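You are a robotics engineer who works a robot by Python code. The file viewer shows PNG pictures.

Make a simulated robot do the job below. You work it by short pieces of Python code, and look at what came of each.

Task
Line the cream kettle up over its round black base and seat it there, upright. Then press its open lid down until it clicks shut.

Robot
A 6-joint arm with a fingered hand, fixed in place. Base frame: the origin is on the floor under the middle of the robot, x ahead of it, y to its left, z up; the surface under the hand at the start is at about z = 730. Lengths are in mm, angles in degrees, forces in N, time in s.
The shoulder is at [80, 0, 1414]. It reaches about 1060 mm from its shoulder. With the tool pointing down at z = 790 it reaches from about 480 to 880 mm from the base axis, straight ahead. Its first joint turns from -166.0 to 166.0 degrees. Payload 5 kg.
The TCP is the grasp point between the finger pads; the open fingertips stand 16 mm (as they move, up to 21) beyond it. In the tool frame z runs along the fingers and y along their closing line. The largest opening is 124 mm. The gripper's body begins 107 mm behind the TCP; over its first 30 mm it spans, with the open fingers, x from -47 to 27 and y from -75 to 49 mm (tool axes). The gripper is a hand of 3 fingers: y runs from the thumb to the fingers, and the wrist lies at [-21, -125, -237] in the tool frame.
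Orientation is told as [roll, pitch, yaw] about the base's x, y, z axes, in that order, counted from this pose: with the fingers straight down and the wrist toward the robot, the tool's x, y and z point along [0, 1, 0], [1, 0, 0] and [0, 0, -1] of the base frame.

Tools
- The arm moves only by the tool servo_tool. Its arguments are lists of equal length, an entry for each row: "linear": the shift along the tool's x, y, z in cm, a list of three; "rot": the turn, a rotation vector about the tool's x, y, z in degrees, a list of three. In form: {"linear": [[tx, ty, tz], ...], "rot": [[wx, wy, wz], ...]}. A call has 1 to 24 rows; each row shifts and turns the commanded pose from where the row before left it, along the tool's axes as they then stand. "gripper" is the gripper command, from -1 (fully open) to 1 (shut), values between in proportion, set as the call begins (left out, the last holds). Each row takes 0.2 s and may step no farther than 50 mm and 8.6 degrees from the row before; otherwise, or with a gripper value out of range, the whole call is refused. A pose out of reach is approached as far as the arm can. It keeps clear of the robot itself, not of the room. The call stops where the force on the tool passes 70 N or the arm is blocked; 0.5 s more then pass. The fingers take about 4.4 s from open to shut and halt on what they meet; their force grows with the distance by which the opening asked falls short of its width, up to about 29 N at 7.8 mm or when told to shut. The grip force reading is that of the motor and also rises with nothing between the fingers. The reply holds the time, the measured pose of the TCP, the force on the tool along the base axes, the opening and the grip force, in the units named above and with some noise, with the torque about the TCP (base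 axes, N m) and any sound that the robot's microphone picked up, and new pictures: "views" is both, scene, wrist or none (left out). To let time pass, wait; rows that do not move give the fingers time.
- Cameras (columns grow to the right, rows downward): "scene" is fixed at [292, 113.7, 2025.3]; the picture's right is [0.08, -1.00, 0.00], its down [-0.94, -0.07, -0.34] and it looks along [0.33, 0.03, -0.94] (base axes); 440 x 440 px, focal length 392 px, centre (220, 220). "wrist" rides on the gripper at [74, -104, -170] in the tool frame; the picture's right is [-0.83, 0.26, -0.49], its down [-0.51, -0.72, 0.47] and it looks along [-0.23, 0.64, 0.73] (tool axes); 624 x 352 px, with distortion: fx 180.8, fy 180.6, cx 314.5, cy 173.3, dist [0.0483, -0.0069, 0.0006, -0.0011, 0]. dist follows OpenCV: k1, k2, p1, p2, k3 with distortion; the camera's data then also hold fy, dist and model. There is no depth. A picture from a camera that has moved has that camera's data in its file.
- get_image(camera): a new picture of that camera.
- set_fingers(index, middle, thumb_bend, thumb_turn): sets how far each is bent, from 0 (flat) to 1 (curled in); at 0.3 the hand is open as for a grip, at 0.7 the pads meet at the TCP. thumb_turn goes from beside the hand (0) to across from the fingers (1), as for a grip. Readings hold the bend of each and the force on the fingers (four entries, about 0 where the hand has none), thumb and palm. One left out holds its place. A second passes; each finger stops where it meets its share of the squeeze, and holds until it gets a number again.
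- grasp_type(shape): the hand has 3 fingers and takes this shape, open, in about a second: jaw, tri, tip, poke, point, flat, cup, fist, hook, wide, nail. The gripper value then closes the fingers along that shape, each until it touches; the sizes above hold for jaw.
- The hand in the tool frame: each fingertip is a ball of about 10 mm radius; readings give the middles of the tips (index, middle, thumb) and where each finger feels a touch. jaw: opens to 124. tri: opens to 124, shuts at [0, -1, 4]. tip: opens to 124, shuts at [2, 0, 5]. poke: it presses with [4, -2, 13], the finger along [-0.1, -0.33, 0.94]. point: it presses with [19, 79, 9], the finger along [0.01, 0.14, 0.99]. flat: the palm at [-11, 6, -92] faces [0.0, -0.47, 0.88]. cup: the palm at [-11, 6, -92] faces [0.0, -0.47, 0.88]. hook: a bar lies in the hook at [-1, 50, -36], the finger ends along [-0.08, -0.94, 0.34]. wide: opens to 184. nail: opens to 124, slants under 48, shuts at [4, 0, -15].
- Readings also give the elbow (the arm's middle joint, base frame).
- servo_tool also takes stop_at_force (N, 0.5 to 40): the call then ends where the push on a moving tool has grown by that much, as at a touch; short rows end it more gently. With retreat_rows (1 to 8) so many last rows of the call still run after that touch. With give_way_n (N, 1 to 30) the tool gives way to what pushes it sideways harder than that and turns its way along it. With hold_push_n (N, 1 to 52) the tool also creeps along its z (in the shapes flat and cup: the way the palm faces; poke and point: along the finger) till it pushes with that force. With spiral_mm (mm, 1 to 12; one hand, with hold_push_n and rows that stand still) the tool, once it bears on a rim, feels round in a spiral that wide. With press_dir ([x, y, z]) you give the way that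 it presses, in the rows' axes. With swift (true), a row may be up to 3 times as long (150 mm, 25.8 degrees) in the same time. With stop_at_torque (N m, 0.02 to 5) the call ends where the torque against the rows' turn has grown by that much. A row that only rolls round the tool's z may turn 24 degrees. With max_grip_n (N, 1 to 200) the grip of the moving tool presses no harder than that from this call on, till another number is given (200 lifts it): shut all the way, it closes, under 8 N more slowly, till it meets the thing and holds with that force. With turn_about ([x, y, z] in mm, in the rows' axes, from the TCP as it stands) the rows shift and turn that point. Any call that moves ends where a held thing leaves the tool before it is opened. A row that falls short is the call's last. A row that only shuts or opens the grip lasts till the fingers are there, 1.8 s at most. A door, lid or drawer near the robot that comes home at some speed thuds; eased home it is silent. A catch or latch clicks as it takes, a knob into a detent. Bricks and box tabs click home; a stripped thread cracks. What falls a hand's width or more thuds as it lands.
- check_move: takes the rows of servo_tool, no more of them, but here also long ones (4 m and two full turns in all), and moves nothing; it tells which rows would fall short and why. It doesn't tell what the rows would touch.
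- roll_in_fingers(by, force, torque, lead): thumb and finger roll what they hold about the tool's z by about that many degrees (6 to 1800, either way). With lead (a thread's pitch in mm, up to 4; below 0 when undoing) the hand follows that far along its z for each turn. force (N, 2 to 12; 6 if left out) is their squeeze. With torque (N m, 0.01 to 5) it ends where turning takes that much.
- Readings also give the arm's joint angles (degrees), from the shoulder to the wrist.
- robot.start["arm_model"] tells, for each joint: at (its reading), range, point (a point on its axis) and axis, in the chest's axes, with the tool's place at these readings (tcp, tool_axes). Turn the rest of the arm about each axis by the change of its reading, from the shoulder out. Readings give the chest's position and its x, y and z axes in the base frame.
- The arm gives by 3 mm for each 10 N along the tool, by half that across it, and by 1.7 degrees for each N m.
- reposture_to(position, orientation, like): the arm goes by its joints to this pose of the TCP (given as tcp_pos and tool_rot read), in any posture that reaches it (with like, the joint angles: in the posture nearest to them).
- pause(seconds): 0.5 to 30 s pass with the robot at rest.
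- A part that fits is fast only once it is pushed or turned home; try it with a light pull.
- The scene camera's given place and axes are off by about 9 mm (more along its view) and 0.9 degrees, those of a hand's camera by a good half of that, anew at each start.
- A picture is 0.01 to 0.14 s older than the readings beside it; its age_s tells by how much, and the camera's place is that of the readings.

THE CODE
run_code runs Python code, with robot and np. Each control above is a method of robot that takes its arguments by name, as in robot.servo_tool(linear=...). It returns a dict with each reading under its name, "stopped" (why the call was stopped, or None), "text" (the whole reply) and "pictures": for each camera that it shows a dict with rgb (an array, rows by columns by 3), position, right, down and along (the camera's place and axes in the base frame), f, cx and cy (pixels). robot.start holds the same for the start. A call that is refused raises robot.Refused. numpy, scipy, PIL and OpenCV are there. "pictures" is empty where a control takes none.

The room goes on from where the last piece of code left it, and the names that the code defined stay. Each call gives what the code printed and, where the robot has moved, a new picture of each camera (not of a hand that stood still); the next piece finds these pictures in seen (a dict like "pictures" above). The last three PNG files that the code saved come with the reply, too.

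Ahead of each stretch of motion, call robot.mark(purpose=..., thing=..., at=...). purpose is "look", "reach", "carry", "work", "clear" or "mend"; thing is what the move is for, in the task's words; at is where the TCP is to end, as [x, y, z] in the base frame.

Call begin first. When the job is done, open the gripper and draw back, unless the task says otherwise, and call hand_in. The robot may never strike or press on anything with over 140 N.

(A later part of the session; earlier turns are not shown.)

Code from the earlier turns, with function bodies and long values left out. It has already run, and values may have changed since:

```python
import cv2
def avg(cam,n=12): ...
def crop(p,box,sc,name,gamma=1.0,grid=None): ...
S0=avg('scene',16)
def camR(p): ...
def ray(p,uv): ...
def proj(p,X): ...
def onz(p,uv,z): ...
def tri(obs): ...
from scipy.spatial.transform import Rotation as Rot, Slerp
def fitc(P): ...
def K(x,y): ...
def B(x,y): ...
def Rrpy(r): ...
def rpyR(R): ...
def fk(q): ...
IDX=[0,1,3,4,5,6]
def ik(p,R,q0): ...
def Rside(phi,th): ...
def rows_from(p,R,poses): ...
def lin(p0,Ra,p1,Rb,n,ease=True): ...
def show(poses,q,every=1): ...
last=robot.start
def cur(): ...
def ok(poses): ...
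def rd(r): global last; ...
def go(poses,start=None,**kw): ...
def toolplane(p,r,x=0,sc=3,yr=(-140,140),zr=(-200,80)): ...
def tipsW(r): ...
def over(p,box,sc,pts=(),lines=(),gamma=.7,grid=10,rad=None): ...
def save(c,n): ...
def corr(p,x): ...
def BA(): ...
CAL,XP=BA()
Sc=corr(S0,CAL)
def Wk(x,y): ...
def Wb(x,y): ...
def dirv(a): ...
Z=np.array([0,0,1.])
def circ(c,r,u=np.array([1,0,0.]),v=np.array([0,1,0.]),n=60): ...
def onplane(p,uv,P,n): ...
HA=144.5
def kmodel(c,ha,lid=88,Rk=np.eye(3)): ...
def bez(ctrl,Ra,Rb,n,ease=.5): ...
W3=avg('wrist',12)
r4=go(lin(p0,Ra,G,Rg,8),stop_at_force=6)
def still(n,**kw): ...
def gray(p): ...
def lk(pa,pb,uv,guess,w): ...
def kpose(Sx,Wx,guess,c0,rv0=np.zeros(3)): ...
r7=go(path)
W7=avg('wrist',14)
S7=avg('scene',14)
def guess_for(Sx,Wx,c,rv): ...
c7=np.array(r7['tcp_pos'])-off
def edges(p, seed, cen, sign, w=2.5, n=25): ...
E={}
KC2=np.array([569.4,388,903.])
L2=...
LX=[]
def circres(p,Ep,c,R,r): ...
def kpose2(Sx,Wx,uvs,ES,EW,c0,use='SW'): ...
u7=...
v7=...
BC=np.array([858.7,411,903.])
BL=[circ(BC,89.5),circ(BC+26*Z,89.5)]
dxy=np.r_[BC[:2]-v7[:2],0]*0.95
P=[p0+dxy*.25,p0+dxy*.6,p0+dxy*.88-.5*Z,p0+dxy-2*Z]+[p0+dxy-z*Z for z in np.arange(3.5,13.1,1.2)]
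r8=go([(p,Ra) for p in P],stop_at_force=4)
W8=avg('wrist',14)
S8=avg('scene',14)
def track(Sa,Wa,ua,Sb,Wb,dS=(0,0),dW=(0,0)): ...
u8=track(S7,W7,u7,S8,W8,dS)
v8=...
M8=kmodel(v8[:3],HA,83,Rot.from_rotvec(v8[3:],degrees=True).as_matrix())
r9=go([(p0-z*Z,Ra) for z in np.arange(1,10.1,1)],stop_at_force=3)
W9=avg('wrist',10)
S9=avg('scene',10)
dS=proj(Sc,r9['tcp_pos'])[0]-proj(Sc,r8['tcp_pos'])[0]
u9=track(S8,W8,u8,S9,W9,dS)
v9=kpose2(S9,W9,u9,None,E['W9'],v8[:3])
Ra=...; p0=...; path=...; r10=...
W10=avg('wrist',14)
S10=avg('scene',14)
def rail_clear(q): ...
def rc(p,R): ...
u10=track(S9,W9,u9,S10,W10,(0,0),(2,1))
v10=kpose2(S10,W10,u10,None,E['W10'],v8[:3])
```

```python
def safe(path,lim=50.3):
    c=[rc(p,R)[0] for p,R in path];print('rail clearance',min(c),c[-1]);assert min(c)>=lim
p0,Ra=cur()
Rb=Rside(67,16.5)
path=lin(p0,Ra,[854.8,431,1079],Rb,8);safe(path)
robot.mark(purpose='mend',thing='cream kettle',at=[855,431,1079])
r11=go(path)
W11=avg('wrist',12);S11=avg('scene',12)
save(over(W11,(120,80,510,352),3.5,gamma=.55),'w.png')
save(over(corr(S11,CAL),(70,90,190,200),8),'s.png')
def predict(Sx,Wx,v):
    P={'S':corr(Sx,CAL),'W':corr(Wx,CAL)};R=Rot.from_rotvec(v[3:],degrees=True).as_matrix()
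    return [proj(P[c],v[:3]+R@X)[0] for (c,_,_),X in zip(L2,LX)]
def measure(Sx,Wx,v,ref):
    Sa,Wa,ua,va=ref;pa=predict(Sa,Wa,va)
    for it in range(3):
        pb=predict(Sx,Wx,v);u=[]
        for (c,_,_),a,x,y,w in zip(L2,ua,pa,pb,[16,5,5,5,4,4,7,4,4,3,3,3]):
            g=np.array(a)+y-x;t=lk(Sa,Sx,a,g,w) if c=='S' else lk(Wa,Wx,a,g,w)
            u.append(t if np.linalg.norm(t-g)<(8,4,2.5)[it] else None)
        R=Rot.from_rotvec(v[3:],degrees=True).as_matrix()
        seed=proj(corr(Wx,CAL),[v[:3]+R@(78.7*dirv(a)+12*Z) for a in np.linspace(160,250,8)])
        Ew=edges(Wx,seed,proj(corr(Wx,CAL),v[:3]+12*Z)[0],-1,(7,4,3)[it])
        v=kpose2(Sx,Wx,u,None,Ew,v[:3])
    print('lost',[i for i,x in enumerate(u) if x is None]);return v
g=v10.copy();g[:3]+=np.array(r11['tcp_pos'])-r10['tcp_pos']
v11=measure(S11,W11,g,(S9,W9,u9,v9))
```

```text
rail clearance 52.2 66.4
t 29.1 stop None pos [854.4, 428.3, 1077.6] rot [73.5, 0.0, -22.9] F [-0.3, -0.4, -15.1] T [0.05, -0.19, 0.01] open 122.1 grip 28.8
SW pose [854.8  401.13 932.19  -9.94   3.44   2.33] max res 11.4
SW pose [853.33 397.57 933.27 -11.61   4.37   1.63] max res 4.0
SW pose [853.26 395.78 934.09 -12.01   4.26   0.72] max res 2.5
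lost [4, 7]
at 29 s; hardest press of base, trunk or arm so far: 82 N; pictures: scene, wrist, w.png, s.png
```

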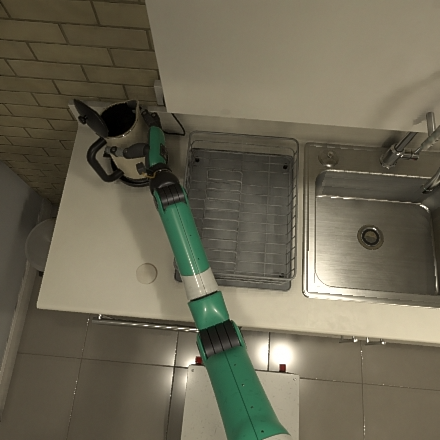

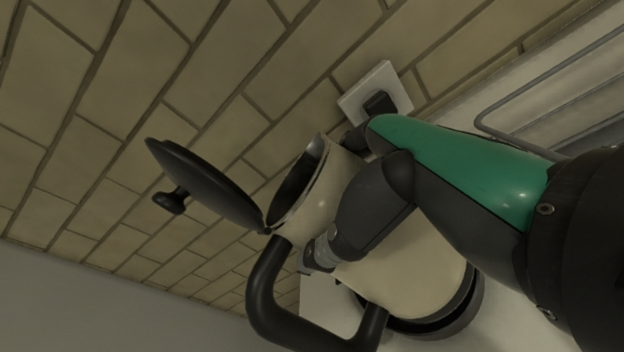

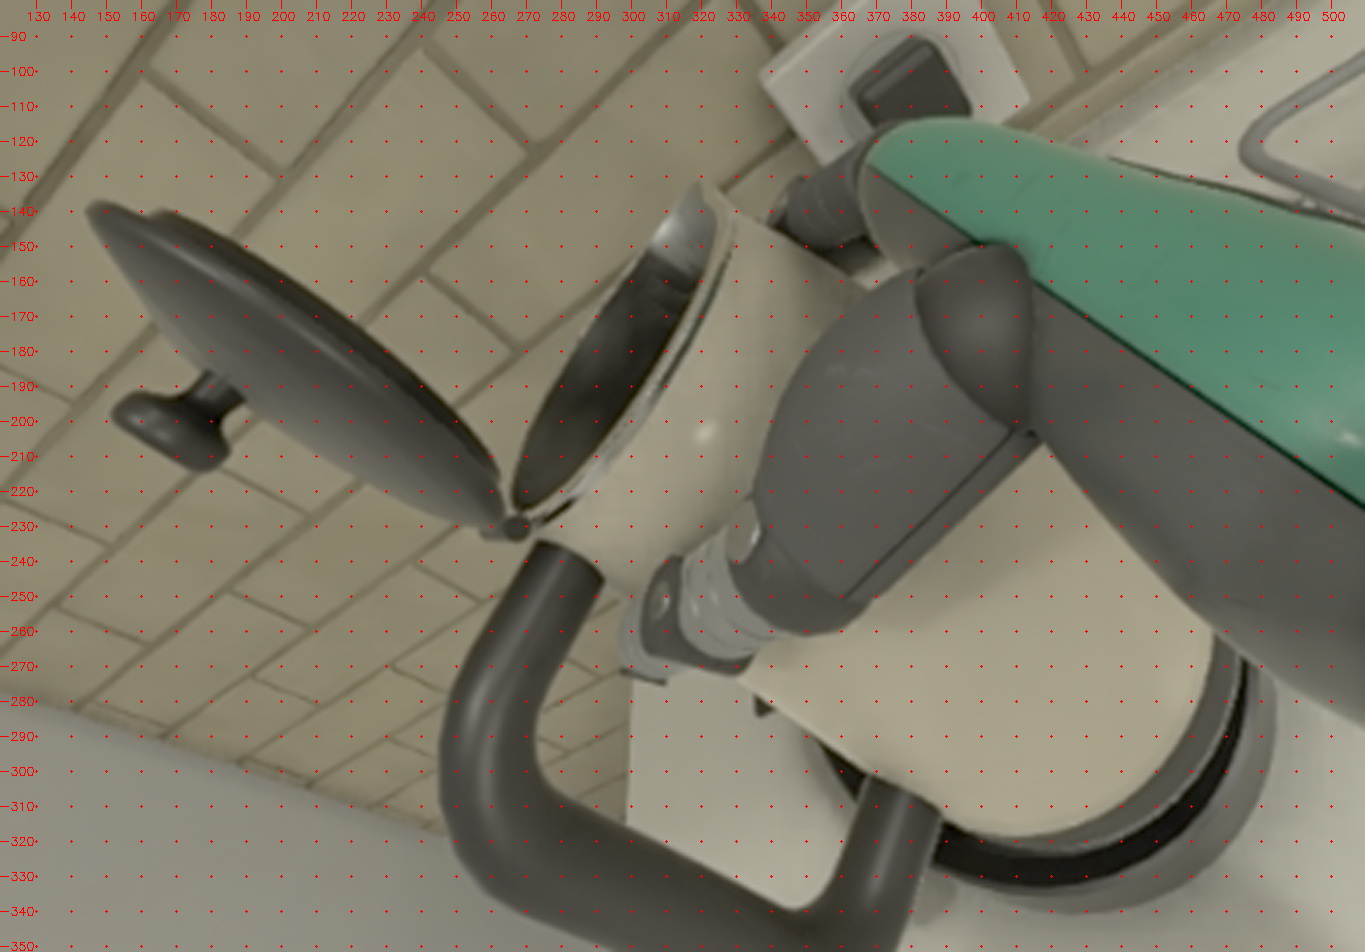

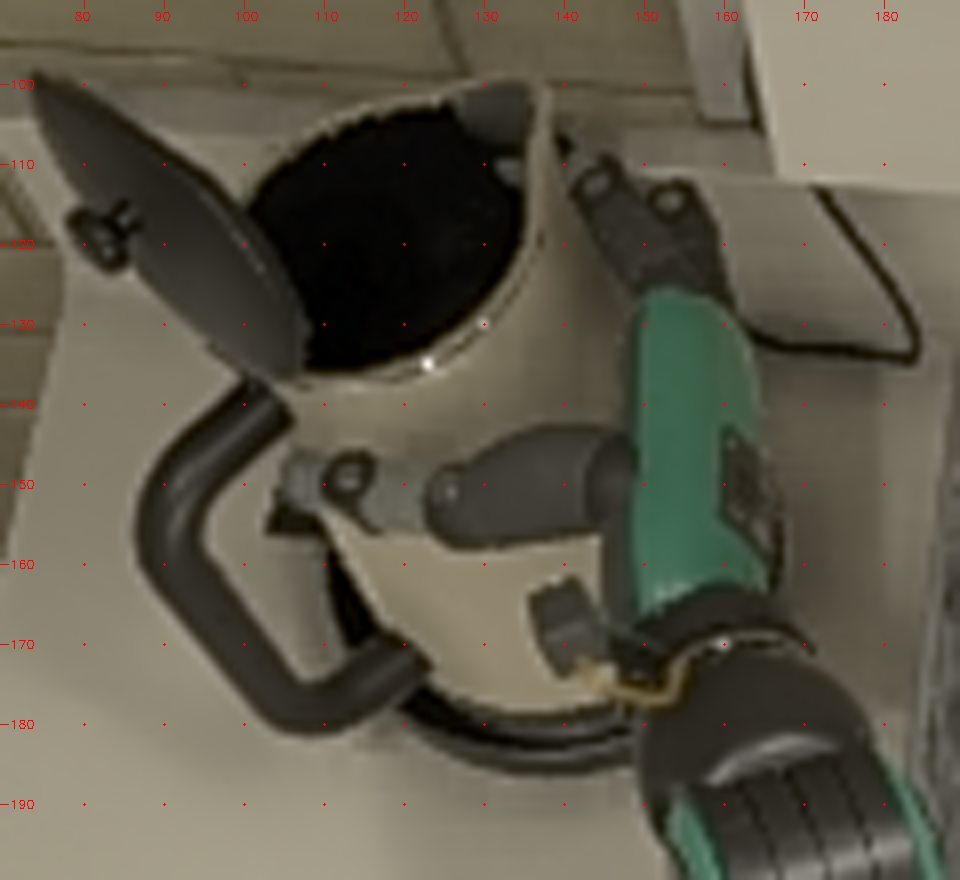

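```python
p0,Ra=cur()
tv=np.r_[v11[3:5],0];Rk=Rot.from_rotvec(tv,degrees=True).as_matrix()
fd=Rk[:,2].copy();fd[2]=0;fd/=np.linalg.norm(fd)
edge0=v11[:3]+Rk@(78*fd);edge1=np.r_[BC[:2],917.3]+78*fd;print(edge0,edge1)
arm_=p0-edge0
pA=edge1+arm_-2*fd
P=[p0+(pA-p0)*.25+1*Z,p0+(pA-p0)*.55+1.5*Z,p0+(pA-p0)*.85+1*Z,pA]
for u in np.linspace(0,1,12)[1:]:
    P.append(edge1+Rot.from_rotvec(-u*tv,degrees=True).apply(arm_)-2*(1-u)*fd-min(1,u*4)*1.0*Z)
P+=[P[-1]-z*Z for z in (1,2,3,4,5)]
print(np.array(P).round(1).tolist())
Rb=Rside(67,17)
path=[(p,Rb) for p in P];safe(path)
robot.mark(purpose='carry',thing='cream kettle',at=P[-3].round().tolist())
r12=go(path,stop_at_force=15);print(r12['text'])
W12=avg('wrist',12);S12=avg('scene',12)
u5=[l[1] for l in L2];v5=np.r_[KC2,0,0,0]
v12=measure(S12,W12,np.r_[BC[:2],917.5,0,0,.5],(S9,W9,u9,v9))
M12=kmodel(v12[:3],HA,83,Rot.from_rotvec(v12[3:],degrees=True).as_matrix())
save(np.hstack([over(corr(W12,CAL),(320,190,500,352),5,lines=l,gamma=.55) for l in ([],M12[:1]+BL)]),'w.png')
save(np.hstack([over(corr(S12,CAL),(70,90,190,200),7,lines=l) for l in ([],kmodel(np.r_[BC[:2],917.5],HA,83)+BL)]),'s.png')
```

```text
[878.67 467.49 916.89] [884.75 484.52 917.3 ]
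[[855.8, 432.1, 1078.7], [857.4, 436.6, 1079.3], [859.0, 441.2, 1079.0], [859.8, 443.4, 1078.0], [858.8, 440.6, 1076.7], [857.8, 437.7, 1075.3], [856.8, 434.9, 1074.0], [855.8, 432.0, 1072.8], [854.8, 429.2, 1071.6], [853.8, 426.5, 1070.4], [852.8, 423.7, 1069.1], [851.9, 421.0, 1067.7], [850.9, 418.3, 1066.2], [850.0, 415.6, 1064.7], [849.0, 413.0, 1063.1], [849.0, 413.0, 1062.1], [849.0, 413.0, 1061.1], [849.0, 413.0, 1060.1], [849.0, 413.0, 1059.1], [849.0, 413.0, 1058.1]]
rail clearance 53.8 53.8
t 33.4 stop None pos [851.2, 413.7, 1064.5] rot [73.7, 0.2, -22.9] F [-2.3, -3.4, -1.8] T [0.39, -0.09, 0.06] open 122.1 grip 29.4
t: 33.4
tcp_pos: [851.2, 413.7, 1064.5]
tool_rot: [73.7, 0.2, -22.9]
contact_force: [-2.3, -3.4, -1.8]
ft_torque: [0.39, -0.09, 0.06]
opening: 122.1
finger_force: 29.4
shape: wide
bend: [0.3, 0.28, 0.42, 0.97]
finger forces: [19.4, 6.2, 0.0, 0.0, 26.5, 0.0]
fingertips: [[8.3, 75.1, -0.3], [-15.7, 77.7, -0.3], [1.7, -64.8, 2.8]]
touch: [[8.8, 66.2, -16.0], [-17.0, 71.4, -0.8], [0.6, -55.2, -6.7]]
joint angles: [-23.5, 30.9, 0.0, 70.3, 12.8, -24.9, 67.3]
elbow: [309.1, 99.6, 1078.3]
joints allow a turn about the tool's z of: [120.0, -10.0]
chest position: [-0.8, -1.6, 1412.9]
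chest axes: [[1.0, 0.0, 0.0], [0.0, 1.0, 0.0001], [0.0, -0.0001, 1.0]]
hardest press of base, trunk or arm so far: 82 N
stops so far: 1
SW pose [858.48 405.83 919.13  -2.19   0.67   0.65] max res 4.6
SW pose [858.42 405.64 919.47  -2.26   0.66   0.97] max res 1.9
SW pose [858.41 405.63 919.47  -2.26   0.66   0.96] max res 1.9
lost [7]
at 33 s; hardest press of base, trunk or arm so far: 82 N; pictures: scene, wrist, w.png, s.png
```

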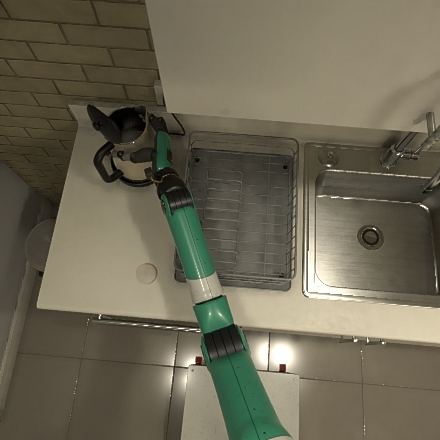

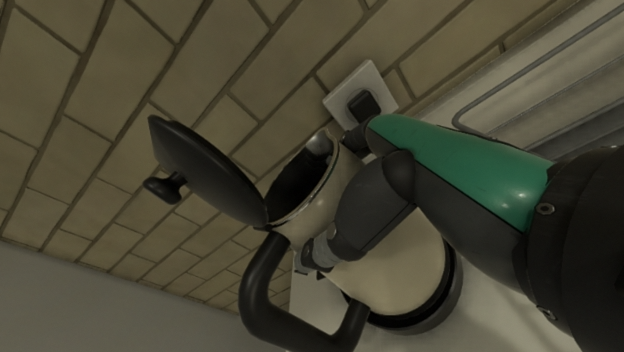

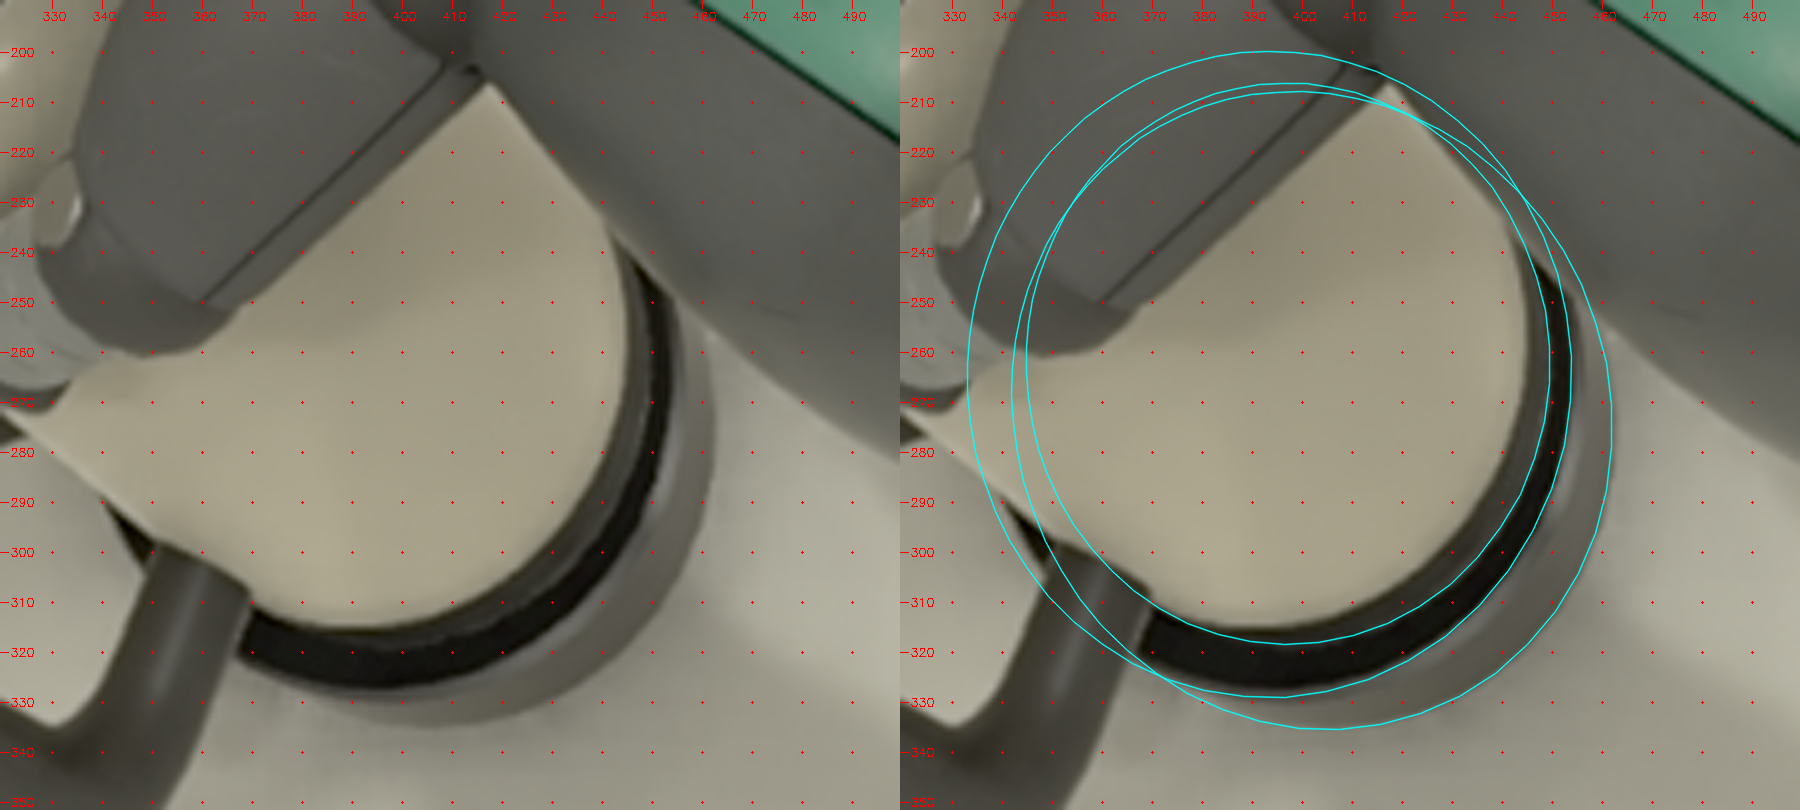

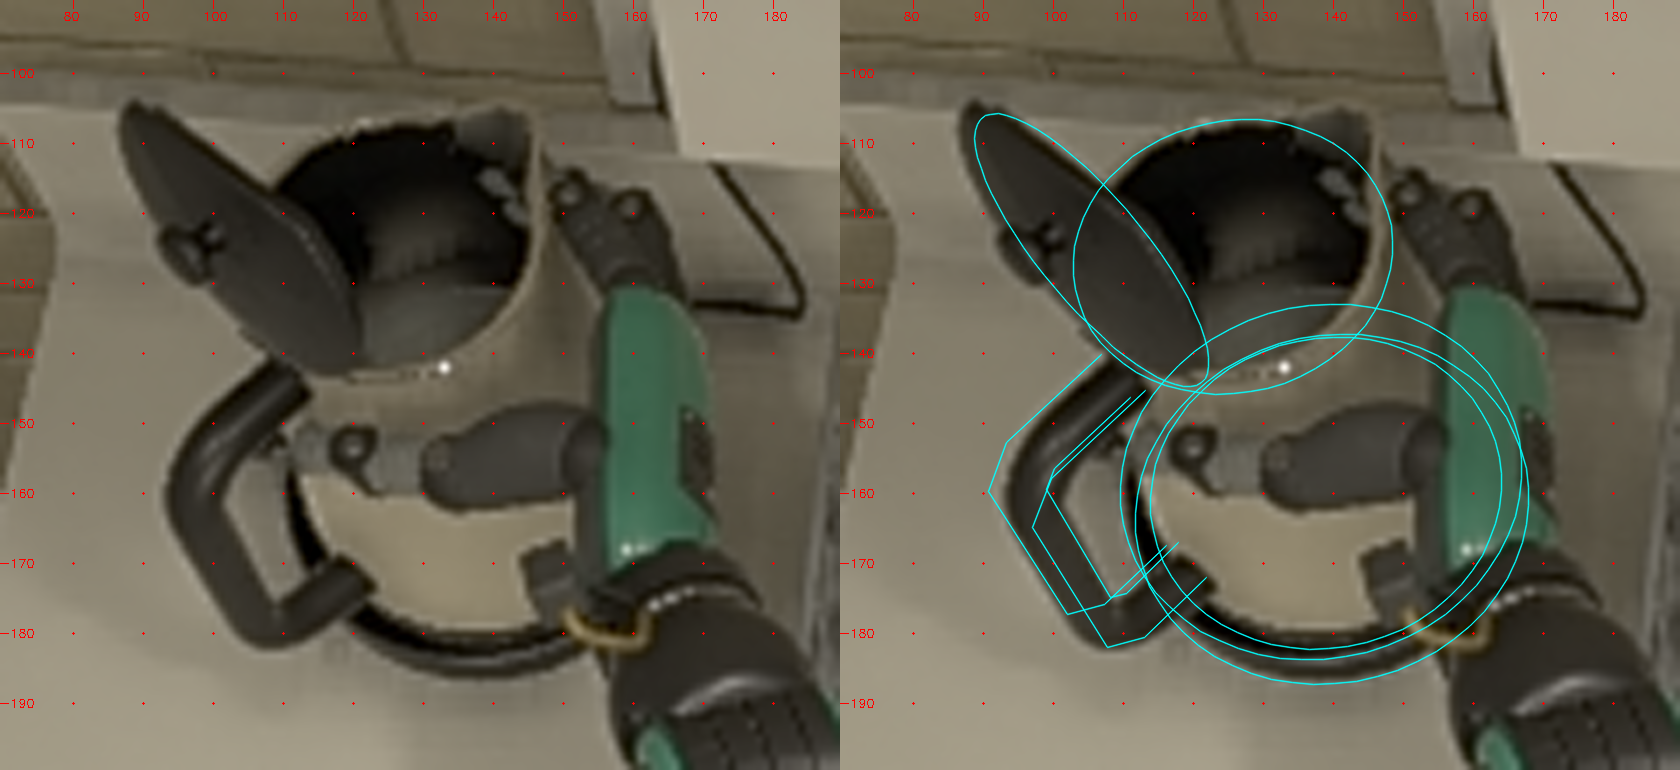

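```python
E['W8i']=edges(W8,[(476,272),(472,292),(460,310),(442,321),(422,324),(402,321)],(415,265),-1,1.5)
E['W8o']=edges(W8,[(484,278),(478,300),(464,318),(444,329.5),(422,332.5),(400,329)],(415,265),1,1.5)
for z in (922,925,928): print(z,'rim inner',fitc(onz(corr(W8,CAL),E['W8i'],z))[0],'outer',fitc(onz(corr(W8,CAL),E['W8o'],z))[0])
p0,Ra=cur()
Rb=Ra@Rot.from_rotvec([0,-.5,0],degrees=True).as_matrix();print(rpyR(Rb))
path=lin(p0,Ra,p0+[-.3,-1,-6],Rb,6,False);safe(path)
robot.mark(purpose='work',thing='cream kettle on its base',at=[850,413,1061])
r13=go(path,stop_at_force=10);print(r13['text'])
W13=avg('wrist',12);S13=avg('scene',12)
v13=measure(S13,W13,np.r_[BC[:2],917,0,0,.5],(S9,W9,u9,v9))
M13=kmodel(v13[:3],HA,83,Rot.from_rotvec(v13[3:],degrees=True).as_matrix())
save(np.hstack([over(corr(W13,CAL),(320,190,500,352),5,lines=l,gamma=.55) for l in ([],M13[:1]+BL)]),'w.png')
save(np.hstack([over(corr(S13,CAL),(70,90,190,200),7,lines=l) for l in ([],kmodel(np.r_[BC[:2],917],HA,83)+BL)]),'s.png')
```

```text
922 rim inner [853.1  407.57  74.67] outer [864.82 412.59  93.08]
925 rim inner [851.28 406.67  73.8 ] outer [862.86 411.63  92.  ]
928 rim inner [849.45 405.77  72.94] outer [860.91 410.68  90.93]
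[ 73.2   0.2 -22.9]
rail clearance 54.0 54.0
t 35.1 stop None pos [850.3, 412.7, 1060.5] rot [73.1, 0.4, -22.8] F [-2.0, -4.9, 4.9] T [0.52, 0.23, 0.13] open 121.8 grip 29.2
t: 35.1
tcp_pos: [850.3, 412.7, 1060.5]
tool_rot: [73.1, 0.4, -22.8]
contact_force: [-2.0, -4.9, 4.9]
ft_torque: [0.52, 0.23, 0.13]
opening: 121.8
finger_force: 29.2
shape: wide
bend: [0.3, 0.27, 0.42, 0.97]
finger forces: [21.0, 7.9, 0.0, 0.2, 28.3, 0.0]
fingertips: [[9.1, 75.9, 0.3], [-14.6, 78.5, 0.6], [2.0, -62.3, 2.8]]
touch: [[10.8, 68.2, -15.8], [-15.8, 70.9, -0.2], [1.1, -55.2, -4.8]]
joint angles: [-23.4, 30.9, 0.0, 70.3, 12.6, -25.6, 67.3]
elbow: [308.0, 101.0, 1077.5]
joints allow a turn about the tool's z of: [120.0, -10.0]
chest position: [-1.0, -1.8, 1412.9]
chest axes: [[1.0, 0.0, 0.0002], [0.0, 1.0, 0.0002], [-0.0002, -0.0002, 1.0]]
hardest press of base, trunk or arm so far: 82 N
stops so far: 1
SW pose [858.78 408.25 916.28  -0.4    0.59   0.65] max res 4.5
SW pose [858.69 408.03 916.66  -0.47   0.57   0.93] max res 2.2
SW pose [858.69 408.04 916.66  -0.47   0.57   0.94] max res 2.2
lost [7]
at 35 s; hardest press of base, trunk or arm so far: 82 N; pictures: scene, wrist, w.png, s.png
```

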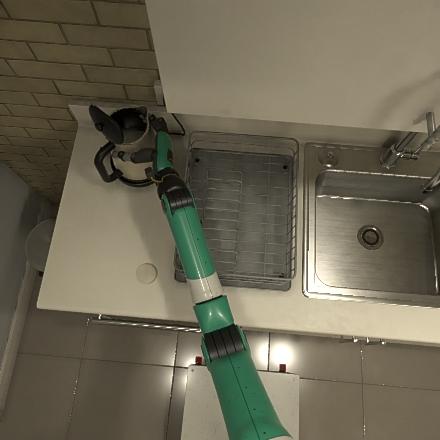

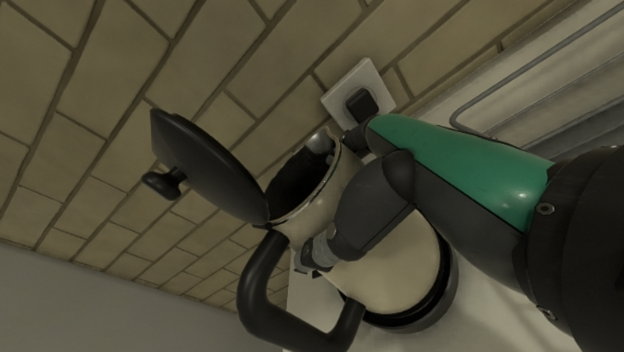

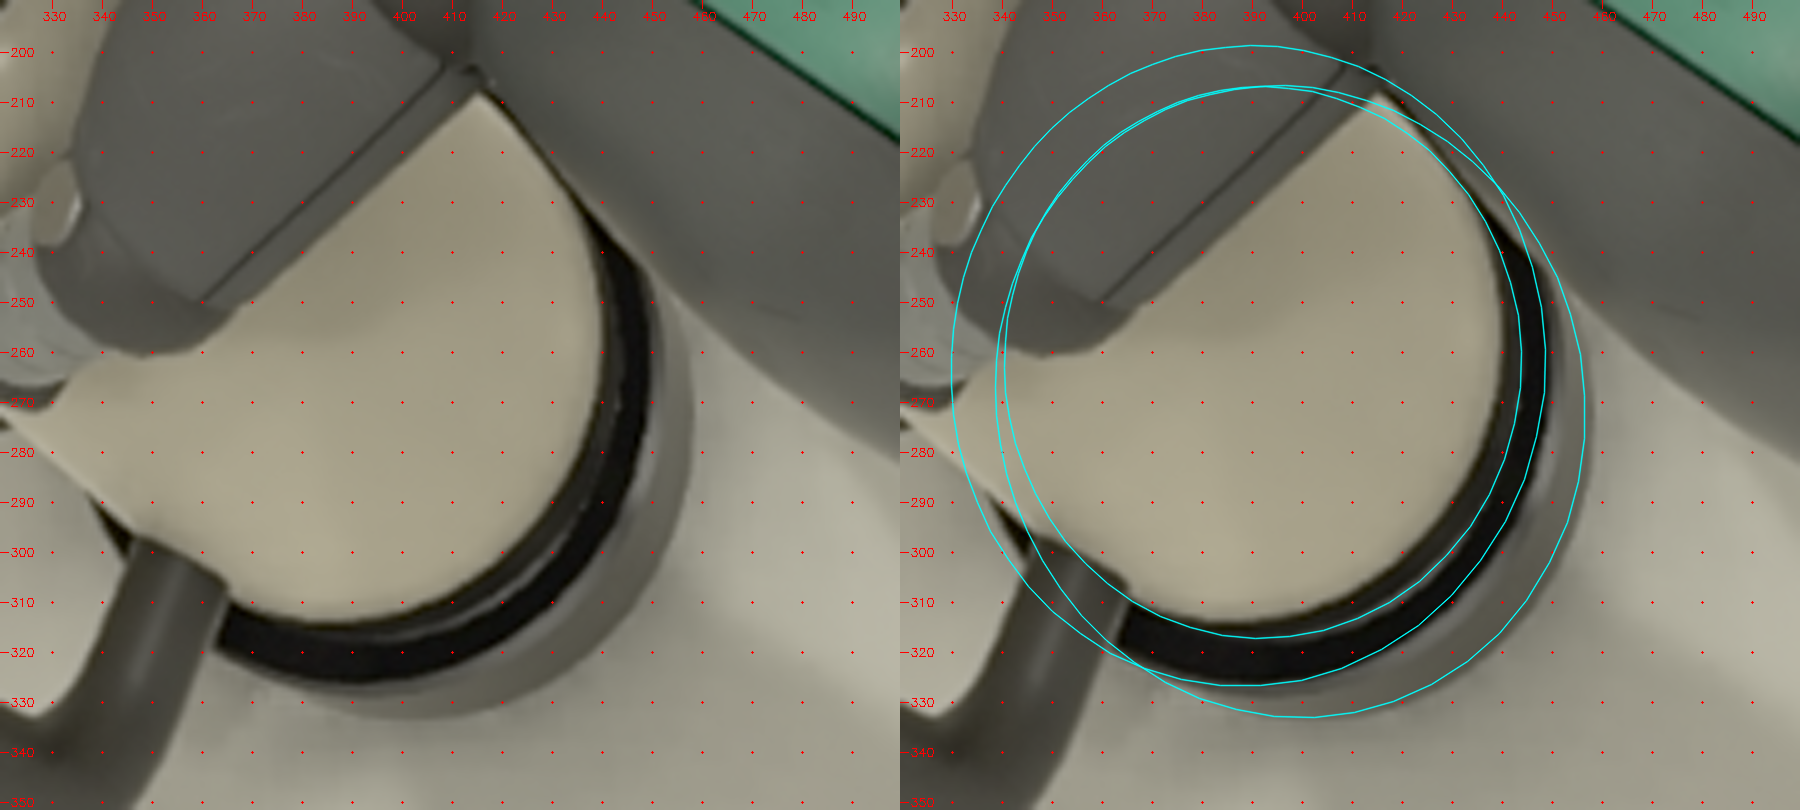

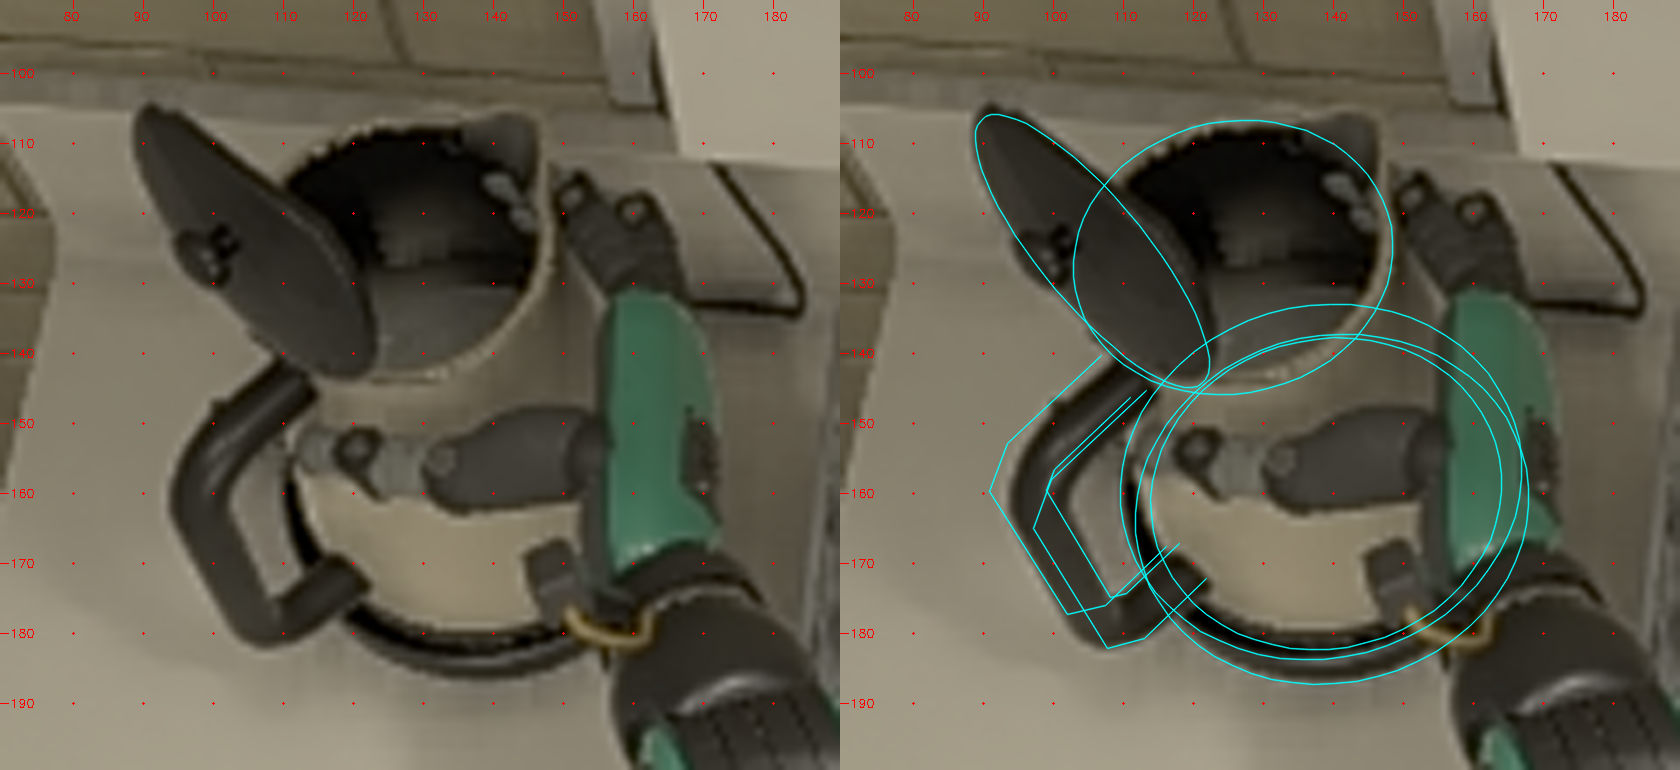

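```python
def planeview(p,c,ha,sc=5,ur=(-100,140),zr=(140,330),off=0):
    hh=dirv(ha);ss=dirv(ha+90)
    us=np.arange(ur[1],ur[0],-1/sc);zs=np.arange(zr[1],zr[0],-1/sc);U,Zz=np.meshgrid(us,zs)
    X=c+off*ss+np.outer(U.ravel(),hh)+np.outer(Zz.ravel(),Z);uv=proj(p,X).reshape(*U.shape,2).astype(np.float32)
    im=cv2.remap((255*(p['rgb']/255)**.55).astype(np.float32),uv[...,0],uv[...,1],cv2.INTER_CUBIC).clip(0,255).astype(np.uint8)
    f=lambda u,z:(int((ur[1]-u)*sc),int((zr[1]-z)*sc))
    for u in range(ur[0],ur[1],10):
        cv2.putText(im,str(u),(f(u,0)[0]-10,12),0,.35,(255,0,0))
        for z in range(zr[0],zr[1],10): cv2.circle(im,f(u,z),1,(255,0,0),-1)
    for z in range(zr[0],zr[1],10): cv2.putText(im,str(z),(0,f(0,z)[1]+3),0,.35,(255,0,0))
    return im
save(np.hstack([planeview(corr(W3,CAL),np.array([576,380.3,903]),HA,ur=(0,140)),planeview(corr(W13,CAL),v13[:3],HA+1,ur=(0,140))]),'lid.png')
KF=np.array([858.7,408.5,916.7]);HF=145.5;hf=dirv(HF);sf=dirv(HF+90);HG=KF+61*hf+192*Z
def lidpt(a,l,n,s):
    a=np.radians(a);return HG+l*(-hf*np.cos(a)+Z*np.sin(a))+n*(hf*np.sin(a)+Z*np.cos(a))+s*sf
fpk=np.array([-.1,-.33,.94]);tipc=np.array([4,-2,13])-10*fpk
for rpy in [(0,-45,0),(0,-55,0),(0,-55,10),(0,-45,10),(10,-50,-10),(20,-45,-20),(30,-40,-30),(30,-45,-40),(40,-35,-40),(0,-35,10),(15,-35,-10)]:
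    R=Rrpy(rpy);out=[];q=np.array(last['joint angles'])
    for a in (82,40,0):
        p=lidpt(a,80,17,32)-R@tipc;q,e=ik(p,R,q);pts=fk(q)[2]
        n=hf*np.sin(np.radians(a))+Z*np.cos(np.radians(a))
        out.append((q[IDX].round().astype(int).tolist(),round(e),'wr',pts[5].round().astype(int).tolist(),'inc',round(np.degrees(np.arcsin(-(R@fpk)@n)))))
    print(rpy);[print('    ',o) for o in out]
```

```text
(0, -45, 0)
     ([-41, 35, 90, -51, -58, 40], 0, 'wr', [526, 394, 1272], 'inc', 32)
     ([-36, 36, 85, -48, -52, 40], 0, 'wr', [572, 362, 1254], 'inc', 72)
     ([-34, 35, 79, -50, -46, 45], 0, 'wr', [597, 345, 1207], 'inc', 64)
(0, -55, 0)
     ([-42, 31, 89, -63, -48, 51], 0, 'wr', [516, 394, 1225], 'inc', 40)
     ([-37, 32, 84, -62, -43, 53], 0, 'wr', [562, 362, 1208], 'inc', 75)
     ([-34, 32, 77, -68, -37, 62], 0, 'wr', [586, 345, 1161], 'inc', 54)
(0, -55, 10)
     ([-38, 28, 94, -47, -40, 39], 0, 'wr', [524, 347, 1225], 'inc', 36)
     ([-33, 29, 88, -44, -34, 38], 0, 'wr', [571, 315, 1208], 'inc', 69)
     ([-30, 29, 81, -50, -27, 46], 0, 'wr', [595, 299, 1161], 'inc', 54)
(0, -45, 10)
     ([-38, 32, 95, -36, -52, 28], 0, 'wr', [534, 349, 1272], 'inc', 30)
     ([-32, 33, 89, -32, -46, 26], 0, 'wr', [581, 317, 1254], 'inc', 69)
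     ([-30, 32, 83, -32, -39, 29], 0, 'wr', [605, 300, 1207], 'inc', 64)
(10, -50, -10)
     ([-42, 33, 89, -60, -54, 54], 0, 'wr', [518, 398, 1243], 'inc', 34)
     ([-37, 34, 84, -58, -48, 55], 0, 'wr', [565, 366, 1226], 'inc', 70)
     ([-34, 33, 78, -62, -43, 62], 0, 'wr', [589, 350, 1179], 'inc', 59)
(20, -45, -20)
     ([-42, 34, 88, -58, -58, 60], 0, 'wr', [521, 402, 1255], 'inc', 28)
     ([-37, 35, 84, -56, -53, 61], 0, 'wr', [567, 371, 1238], 'inc', 64)
     ([-35, 34, 78, -58, -47, 67], 0, 'wr', [591, 354, 1190], 'inc', 62)
(30, -40, -30)
     ([-43, 35, 88, -58, -62, 69], 0, 'wr', [521, 407, 1259], 'inc', 23)
     ([-38, 36, 83, -56, -56, 70], 0, 'wr', [568, 375, 1242], 'inc', 58)
     ([-35, 35, 77, -58, -50, 75], 0, 'wr', [592, 358, 1195], 'inc', 61)
(30, -45, -40)
     ([-46, 38, 79, -74, -67, 80], 0, 'wr', [519, 456, 1239], 'inc', 32)
     ([-41, 39, 74, -72, -62, 82], 0, 'wr', [565, 425, 1222], 'inc', 66)
     ([-39, 38, 68, -75, -58, 89], 0, 'wr', [590, 408, 1175], 'inc', 58)
(40, -35, -40)
     ([-43, 35, 87, -60, -64, 80], 0, 'wr', [520, 414, 1255], 'inc', 20)
     ([-38, 36, 82, -58, -58, 81], 0, 'wr', [566, 382, 1238], 'inc', 52)
     ([-36, 35, 76, -60, -53, 87], 0, 'wr', [591, 365, 1191], 'inc', 56)
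(0, -35, 10)
     ([-37, 37, 93, -29, -63, 23], 0, 'wr', [552, 352, 1315], 'inc', 23)
     ([-32, 38, 88, -25, -58, 21], 0, 'wr', [598, 320, 1298], 'inc', 65)
     ([-29, 37, 82, -24, -51, 22], 0, 'wr', [623, 303, 1251], 'inc', 74)
(15, -35, -10)
     ([-39, 37, 92, -39, -65, 44], 0, 'wr', [541, 374, 1303], 'inc', 18)
     ([-34, 38, 87, -36, -59, 43], 0, 'wr', [587, 342, 1286], 'inc', 58)
     ([-31, 36, 81, -36, -52, 46], 0, 'wr', [612, 325, 1239], 'inc', 73)
at 35 s; hardest press of base, trunk or arm so far: 82 N; pictures: lid.png
```

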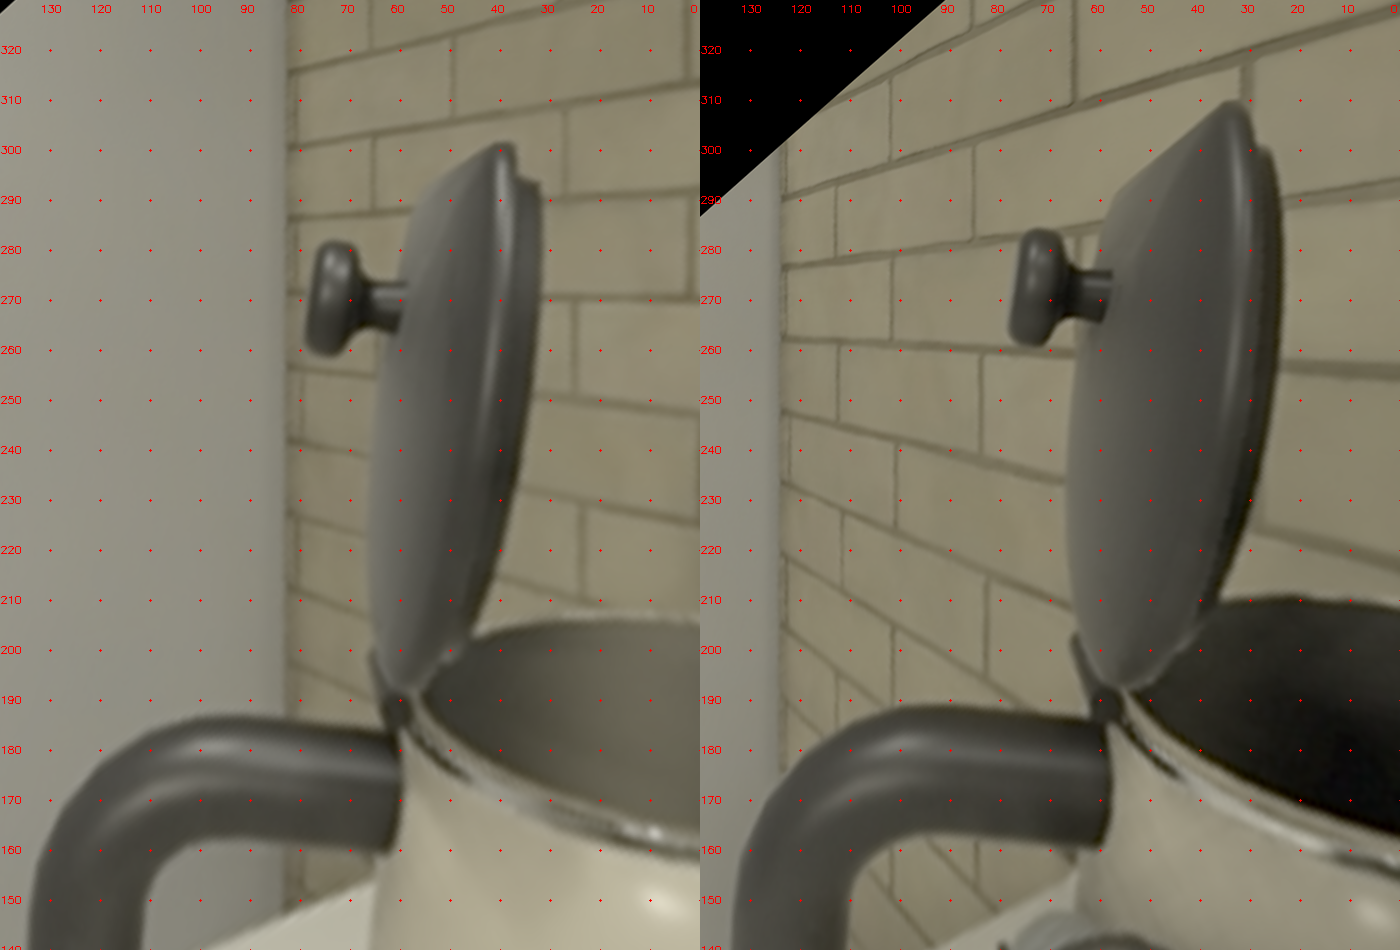

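```python
def seg(a,b,r,n=5): return [(np.array(a)+(np.array(b)-np.array(a))*u,r) for u in np.linspace(0,1,n)]
BODY=seg((-8,35,-92),(-15,-55,-155),32)+seg((-15,-55,-155),(-21,-125,-237),45)+[(np.array([74,-104,-170]),28)]
WIDE=seg((10,42,-91),(10,80,-60),12)+seg((10,80,-60),(9,93,-12),11)+seg((-16,48,-100),(-16,92,-68),12)+seg((-16,92,-68),(-16,101,-35),11)+seg((-16,101,-35),(-16,94,-12),10)+seg((5,-30,-115),(0,-55,-65),19)+seg((0,-55,-65),(0,-76,-30),13)+seg((0,-76,-30),(0,-96,-12),11)
def kcloud(a):
    P=[KF+(79-19*z/190)*dirv(t)+z*Z for t in range(0,360,6) for z in range(60,191,10)]
    P+=[KF-(62+19*u)*hf+(162+29*u)*Z+w*sf for u in np.linspace(0,1,5) for w in (-10,0,10)]
    for r,z in [(r,174) for r in range(62,106,5)]+[(114,168),(120,160)]+[(123,z) for z in range(60,155,5)]:
        P+=[KF+r*hf+z*Z+11*d for d in (hf,-hf,sf,-sf,Z,-Z)]
    P+=[lidpt(a,l,6,s) for l in range(4,104,6) for s in range(-57,58,6) if (l-61)**2+s*s<58**2]
    P+=[lidpt(a,80+11.5*np.cos(t),n,11.5*np.sin(t)) for t in np.linspace(0,6.28,12) for n in (18,26)]
    return np.array(P)
def clear(p,R,parts,cloud): return round(min(np.linalg.norm(cloud-(p+R@c),axis=1).min()-r for c,r in parts))
p0,Ra=cur()
Rp=Rrpy((15,-47,-15))
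b1=p0-62*Ra[:,2]
Pm=np.array([735,368,1165.]);Rm=Slerp([0,1],Rot.from_matrix([Ra,Rp]))(.7).as_matrix()
path=[(p0,Ra)]+[(p0-d*Ra[:,2],Ra) for d in (6,16,30,46,62)]+bez([b1,b1-35*Ra[:,2]+10*Z,[765,325,1150],Pm],Ra,Rm,11,.15)
cl=kcloud(83);print([clear(p,R,WIDE+BODY,cl) for p,R in path]);safe(path)
show(path,last['joint angles'],3)
print('pre-press',lidpt(83,76,35,32)-Rp@tipc)
assert min(clear(p,R,WIDE+BODY,cl) for p,R in path[5:])>12
robot.mark(purpose='clear',thing='cream kettle',at=Pm.tolist())
r14=go(path,gripper=-.85)
W14=avg('wrist',12);S14=avg('scene',14)
MF=kmodel(KF,HF,83)
save(over(corr(W14,CAL),(100,0,450,300),3.5,lines=MF[:2]+BL,gamma=.55,grid=20),'w.png')
save(np.hstack([over(corr(S14,CAL),(70,90,190,200),7,lines=l) for l in ([],MF+BL)]),'s.png')
```

```text
[-2, 4, 10, 13, 22, 34, 40, 45, 49, 56, 64, 73, 82, 90, 79, 68, 57]
rail clearance 55.4 165.5
[ 850.  413. 1060.] q [-23.  31.  70.  13. -25.  67.] err 0.0 elb [ 307.   99. 1079.] wr [ 645.  246. 1110.]
[ 839.  386. 1069.] q [-22.  28.  76.  15. -29.  65.] err 0.0 elb [ 293.   84. 1066.] wr [ 634.  219. 1119.]
[ 824.  351. 1084.] q [-20.  24.  85.  13. -35.  64.] err 0.0 elb [ 276.   70. 1053.] wr [ 615.  191. 1139.]
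[ 803.  337. 1109.] q [-22.  22.  95.  -2. -43.  64.] err 0.0 elb [ 260.   73. 1046.] wr [ 580.  203. 1180.]
[ 772.  339. 1139.] q [-27.  21. 103. -18. -51.  63.] err 0.0 elb [ 247.   87. 1042.] wr [ 536.  236. 1219.]
[ 743.  359. 1161.] q [-35.  22. 106. -33. -57.  60.] err 0.0 elb [ 238.  109. 1044.] wr [ 496.  287. 1241.]
[ 735.  368. 1165.] q [-37.  22. 106. -38. -58.  59.] err 0.0 elb [ 236.  118. 1046.] wr [ 485.  306. 1244.]
pre-press [ 765.42  426.19 1188.94]
t 41.6 stop None pos [733.4, 370.4, 1156.0] rot [35.8, -34.3, -23.5] F [0.3, -0.2, 0.7] T [0.02, 0.0, 0.02] open 170.7 grip 0.0
at 42 s; hardest press of base, trunk or arm so far: 82 N; pictures: scene, wrist, w.png, s.png
```

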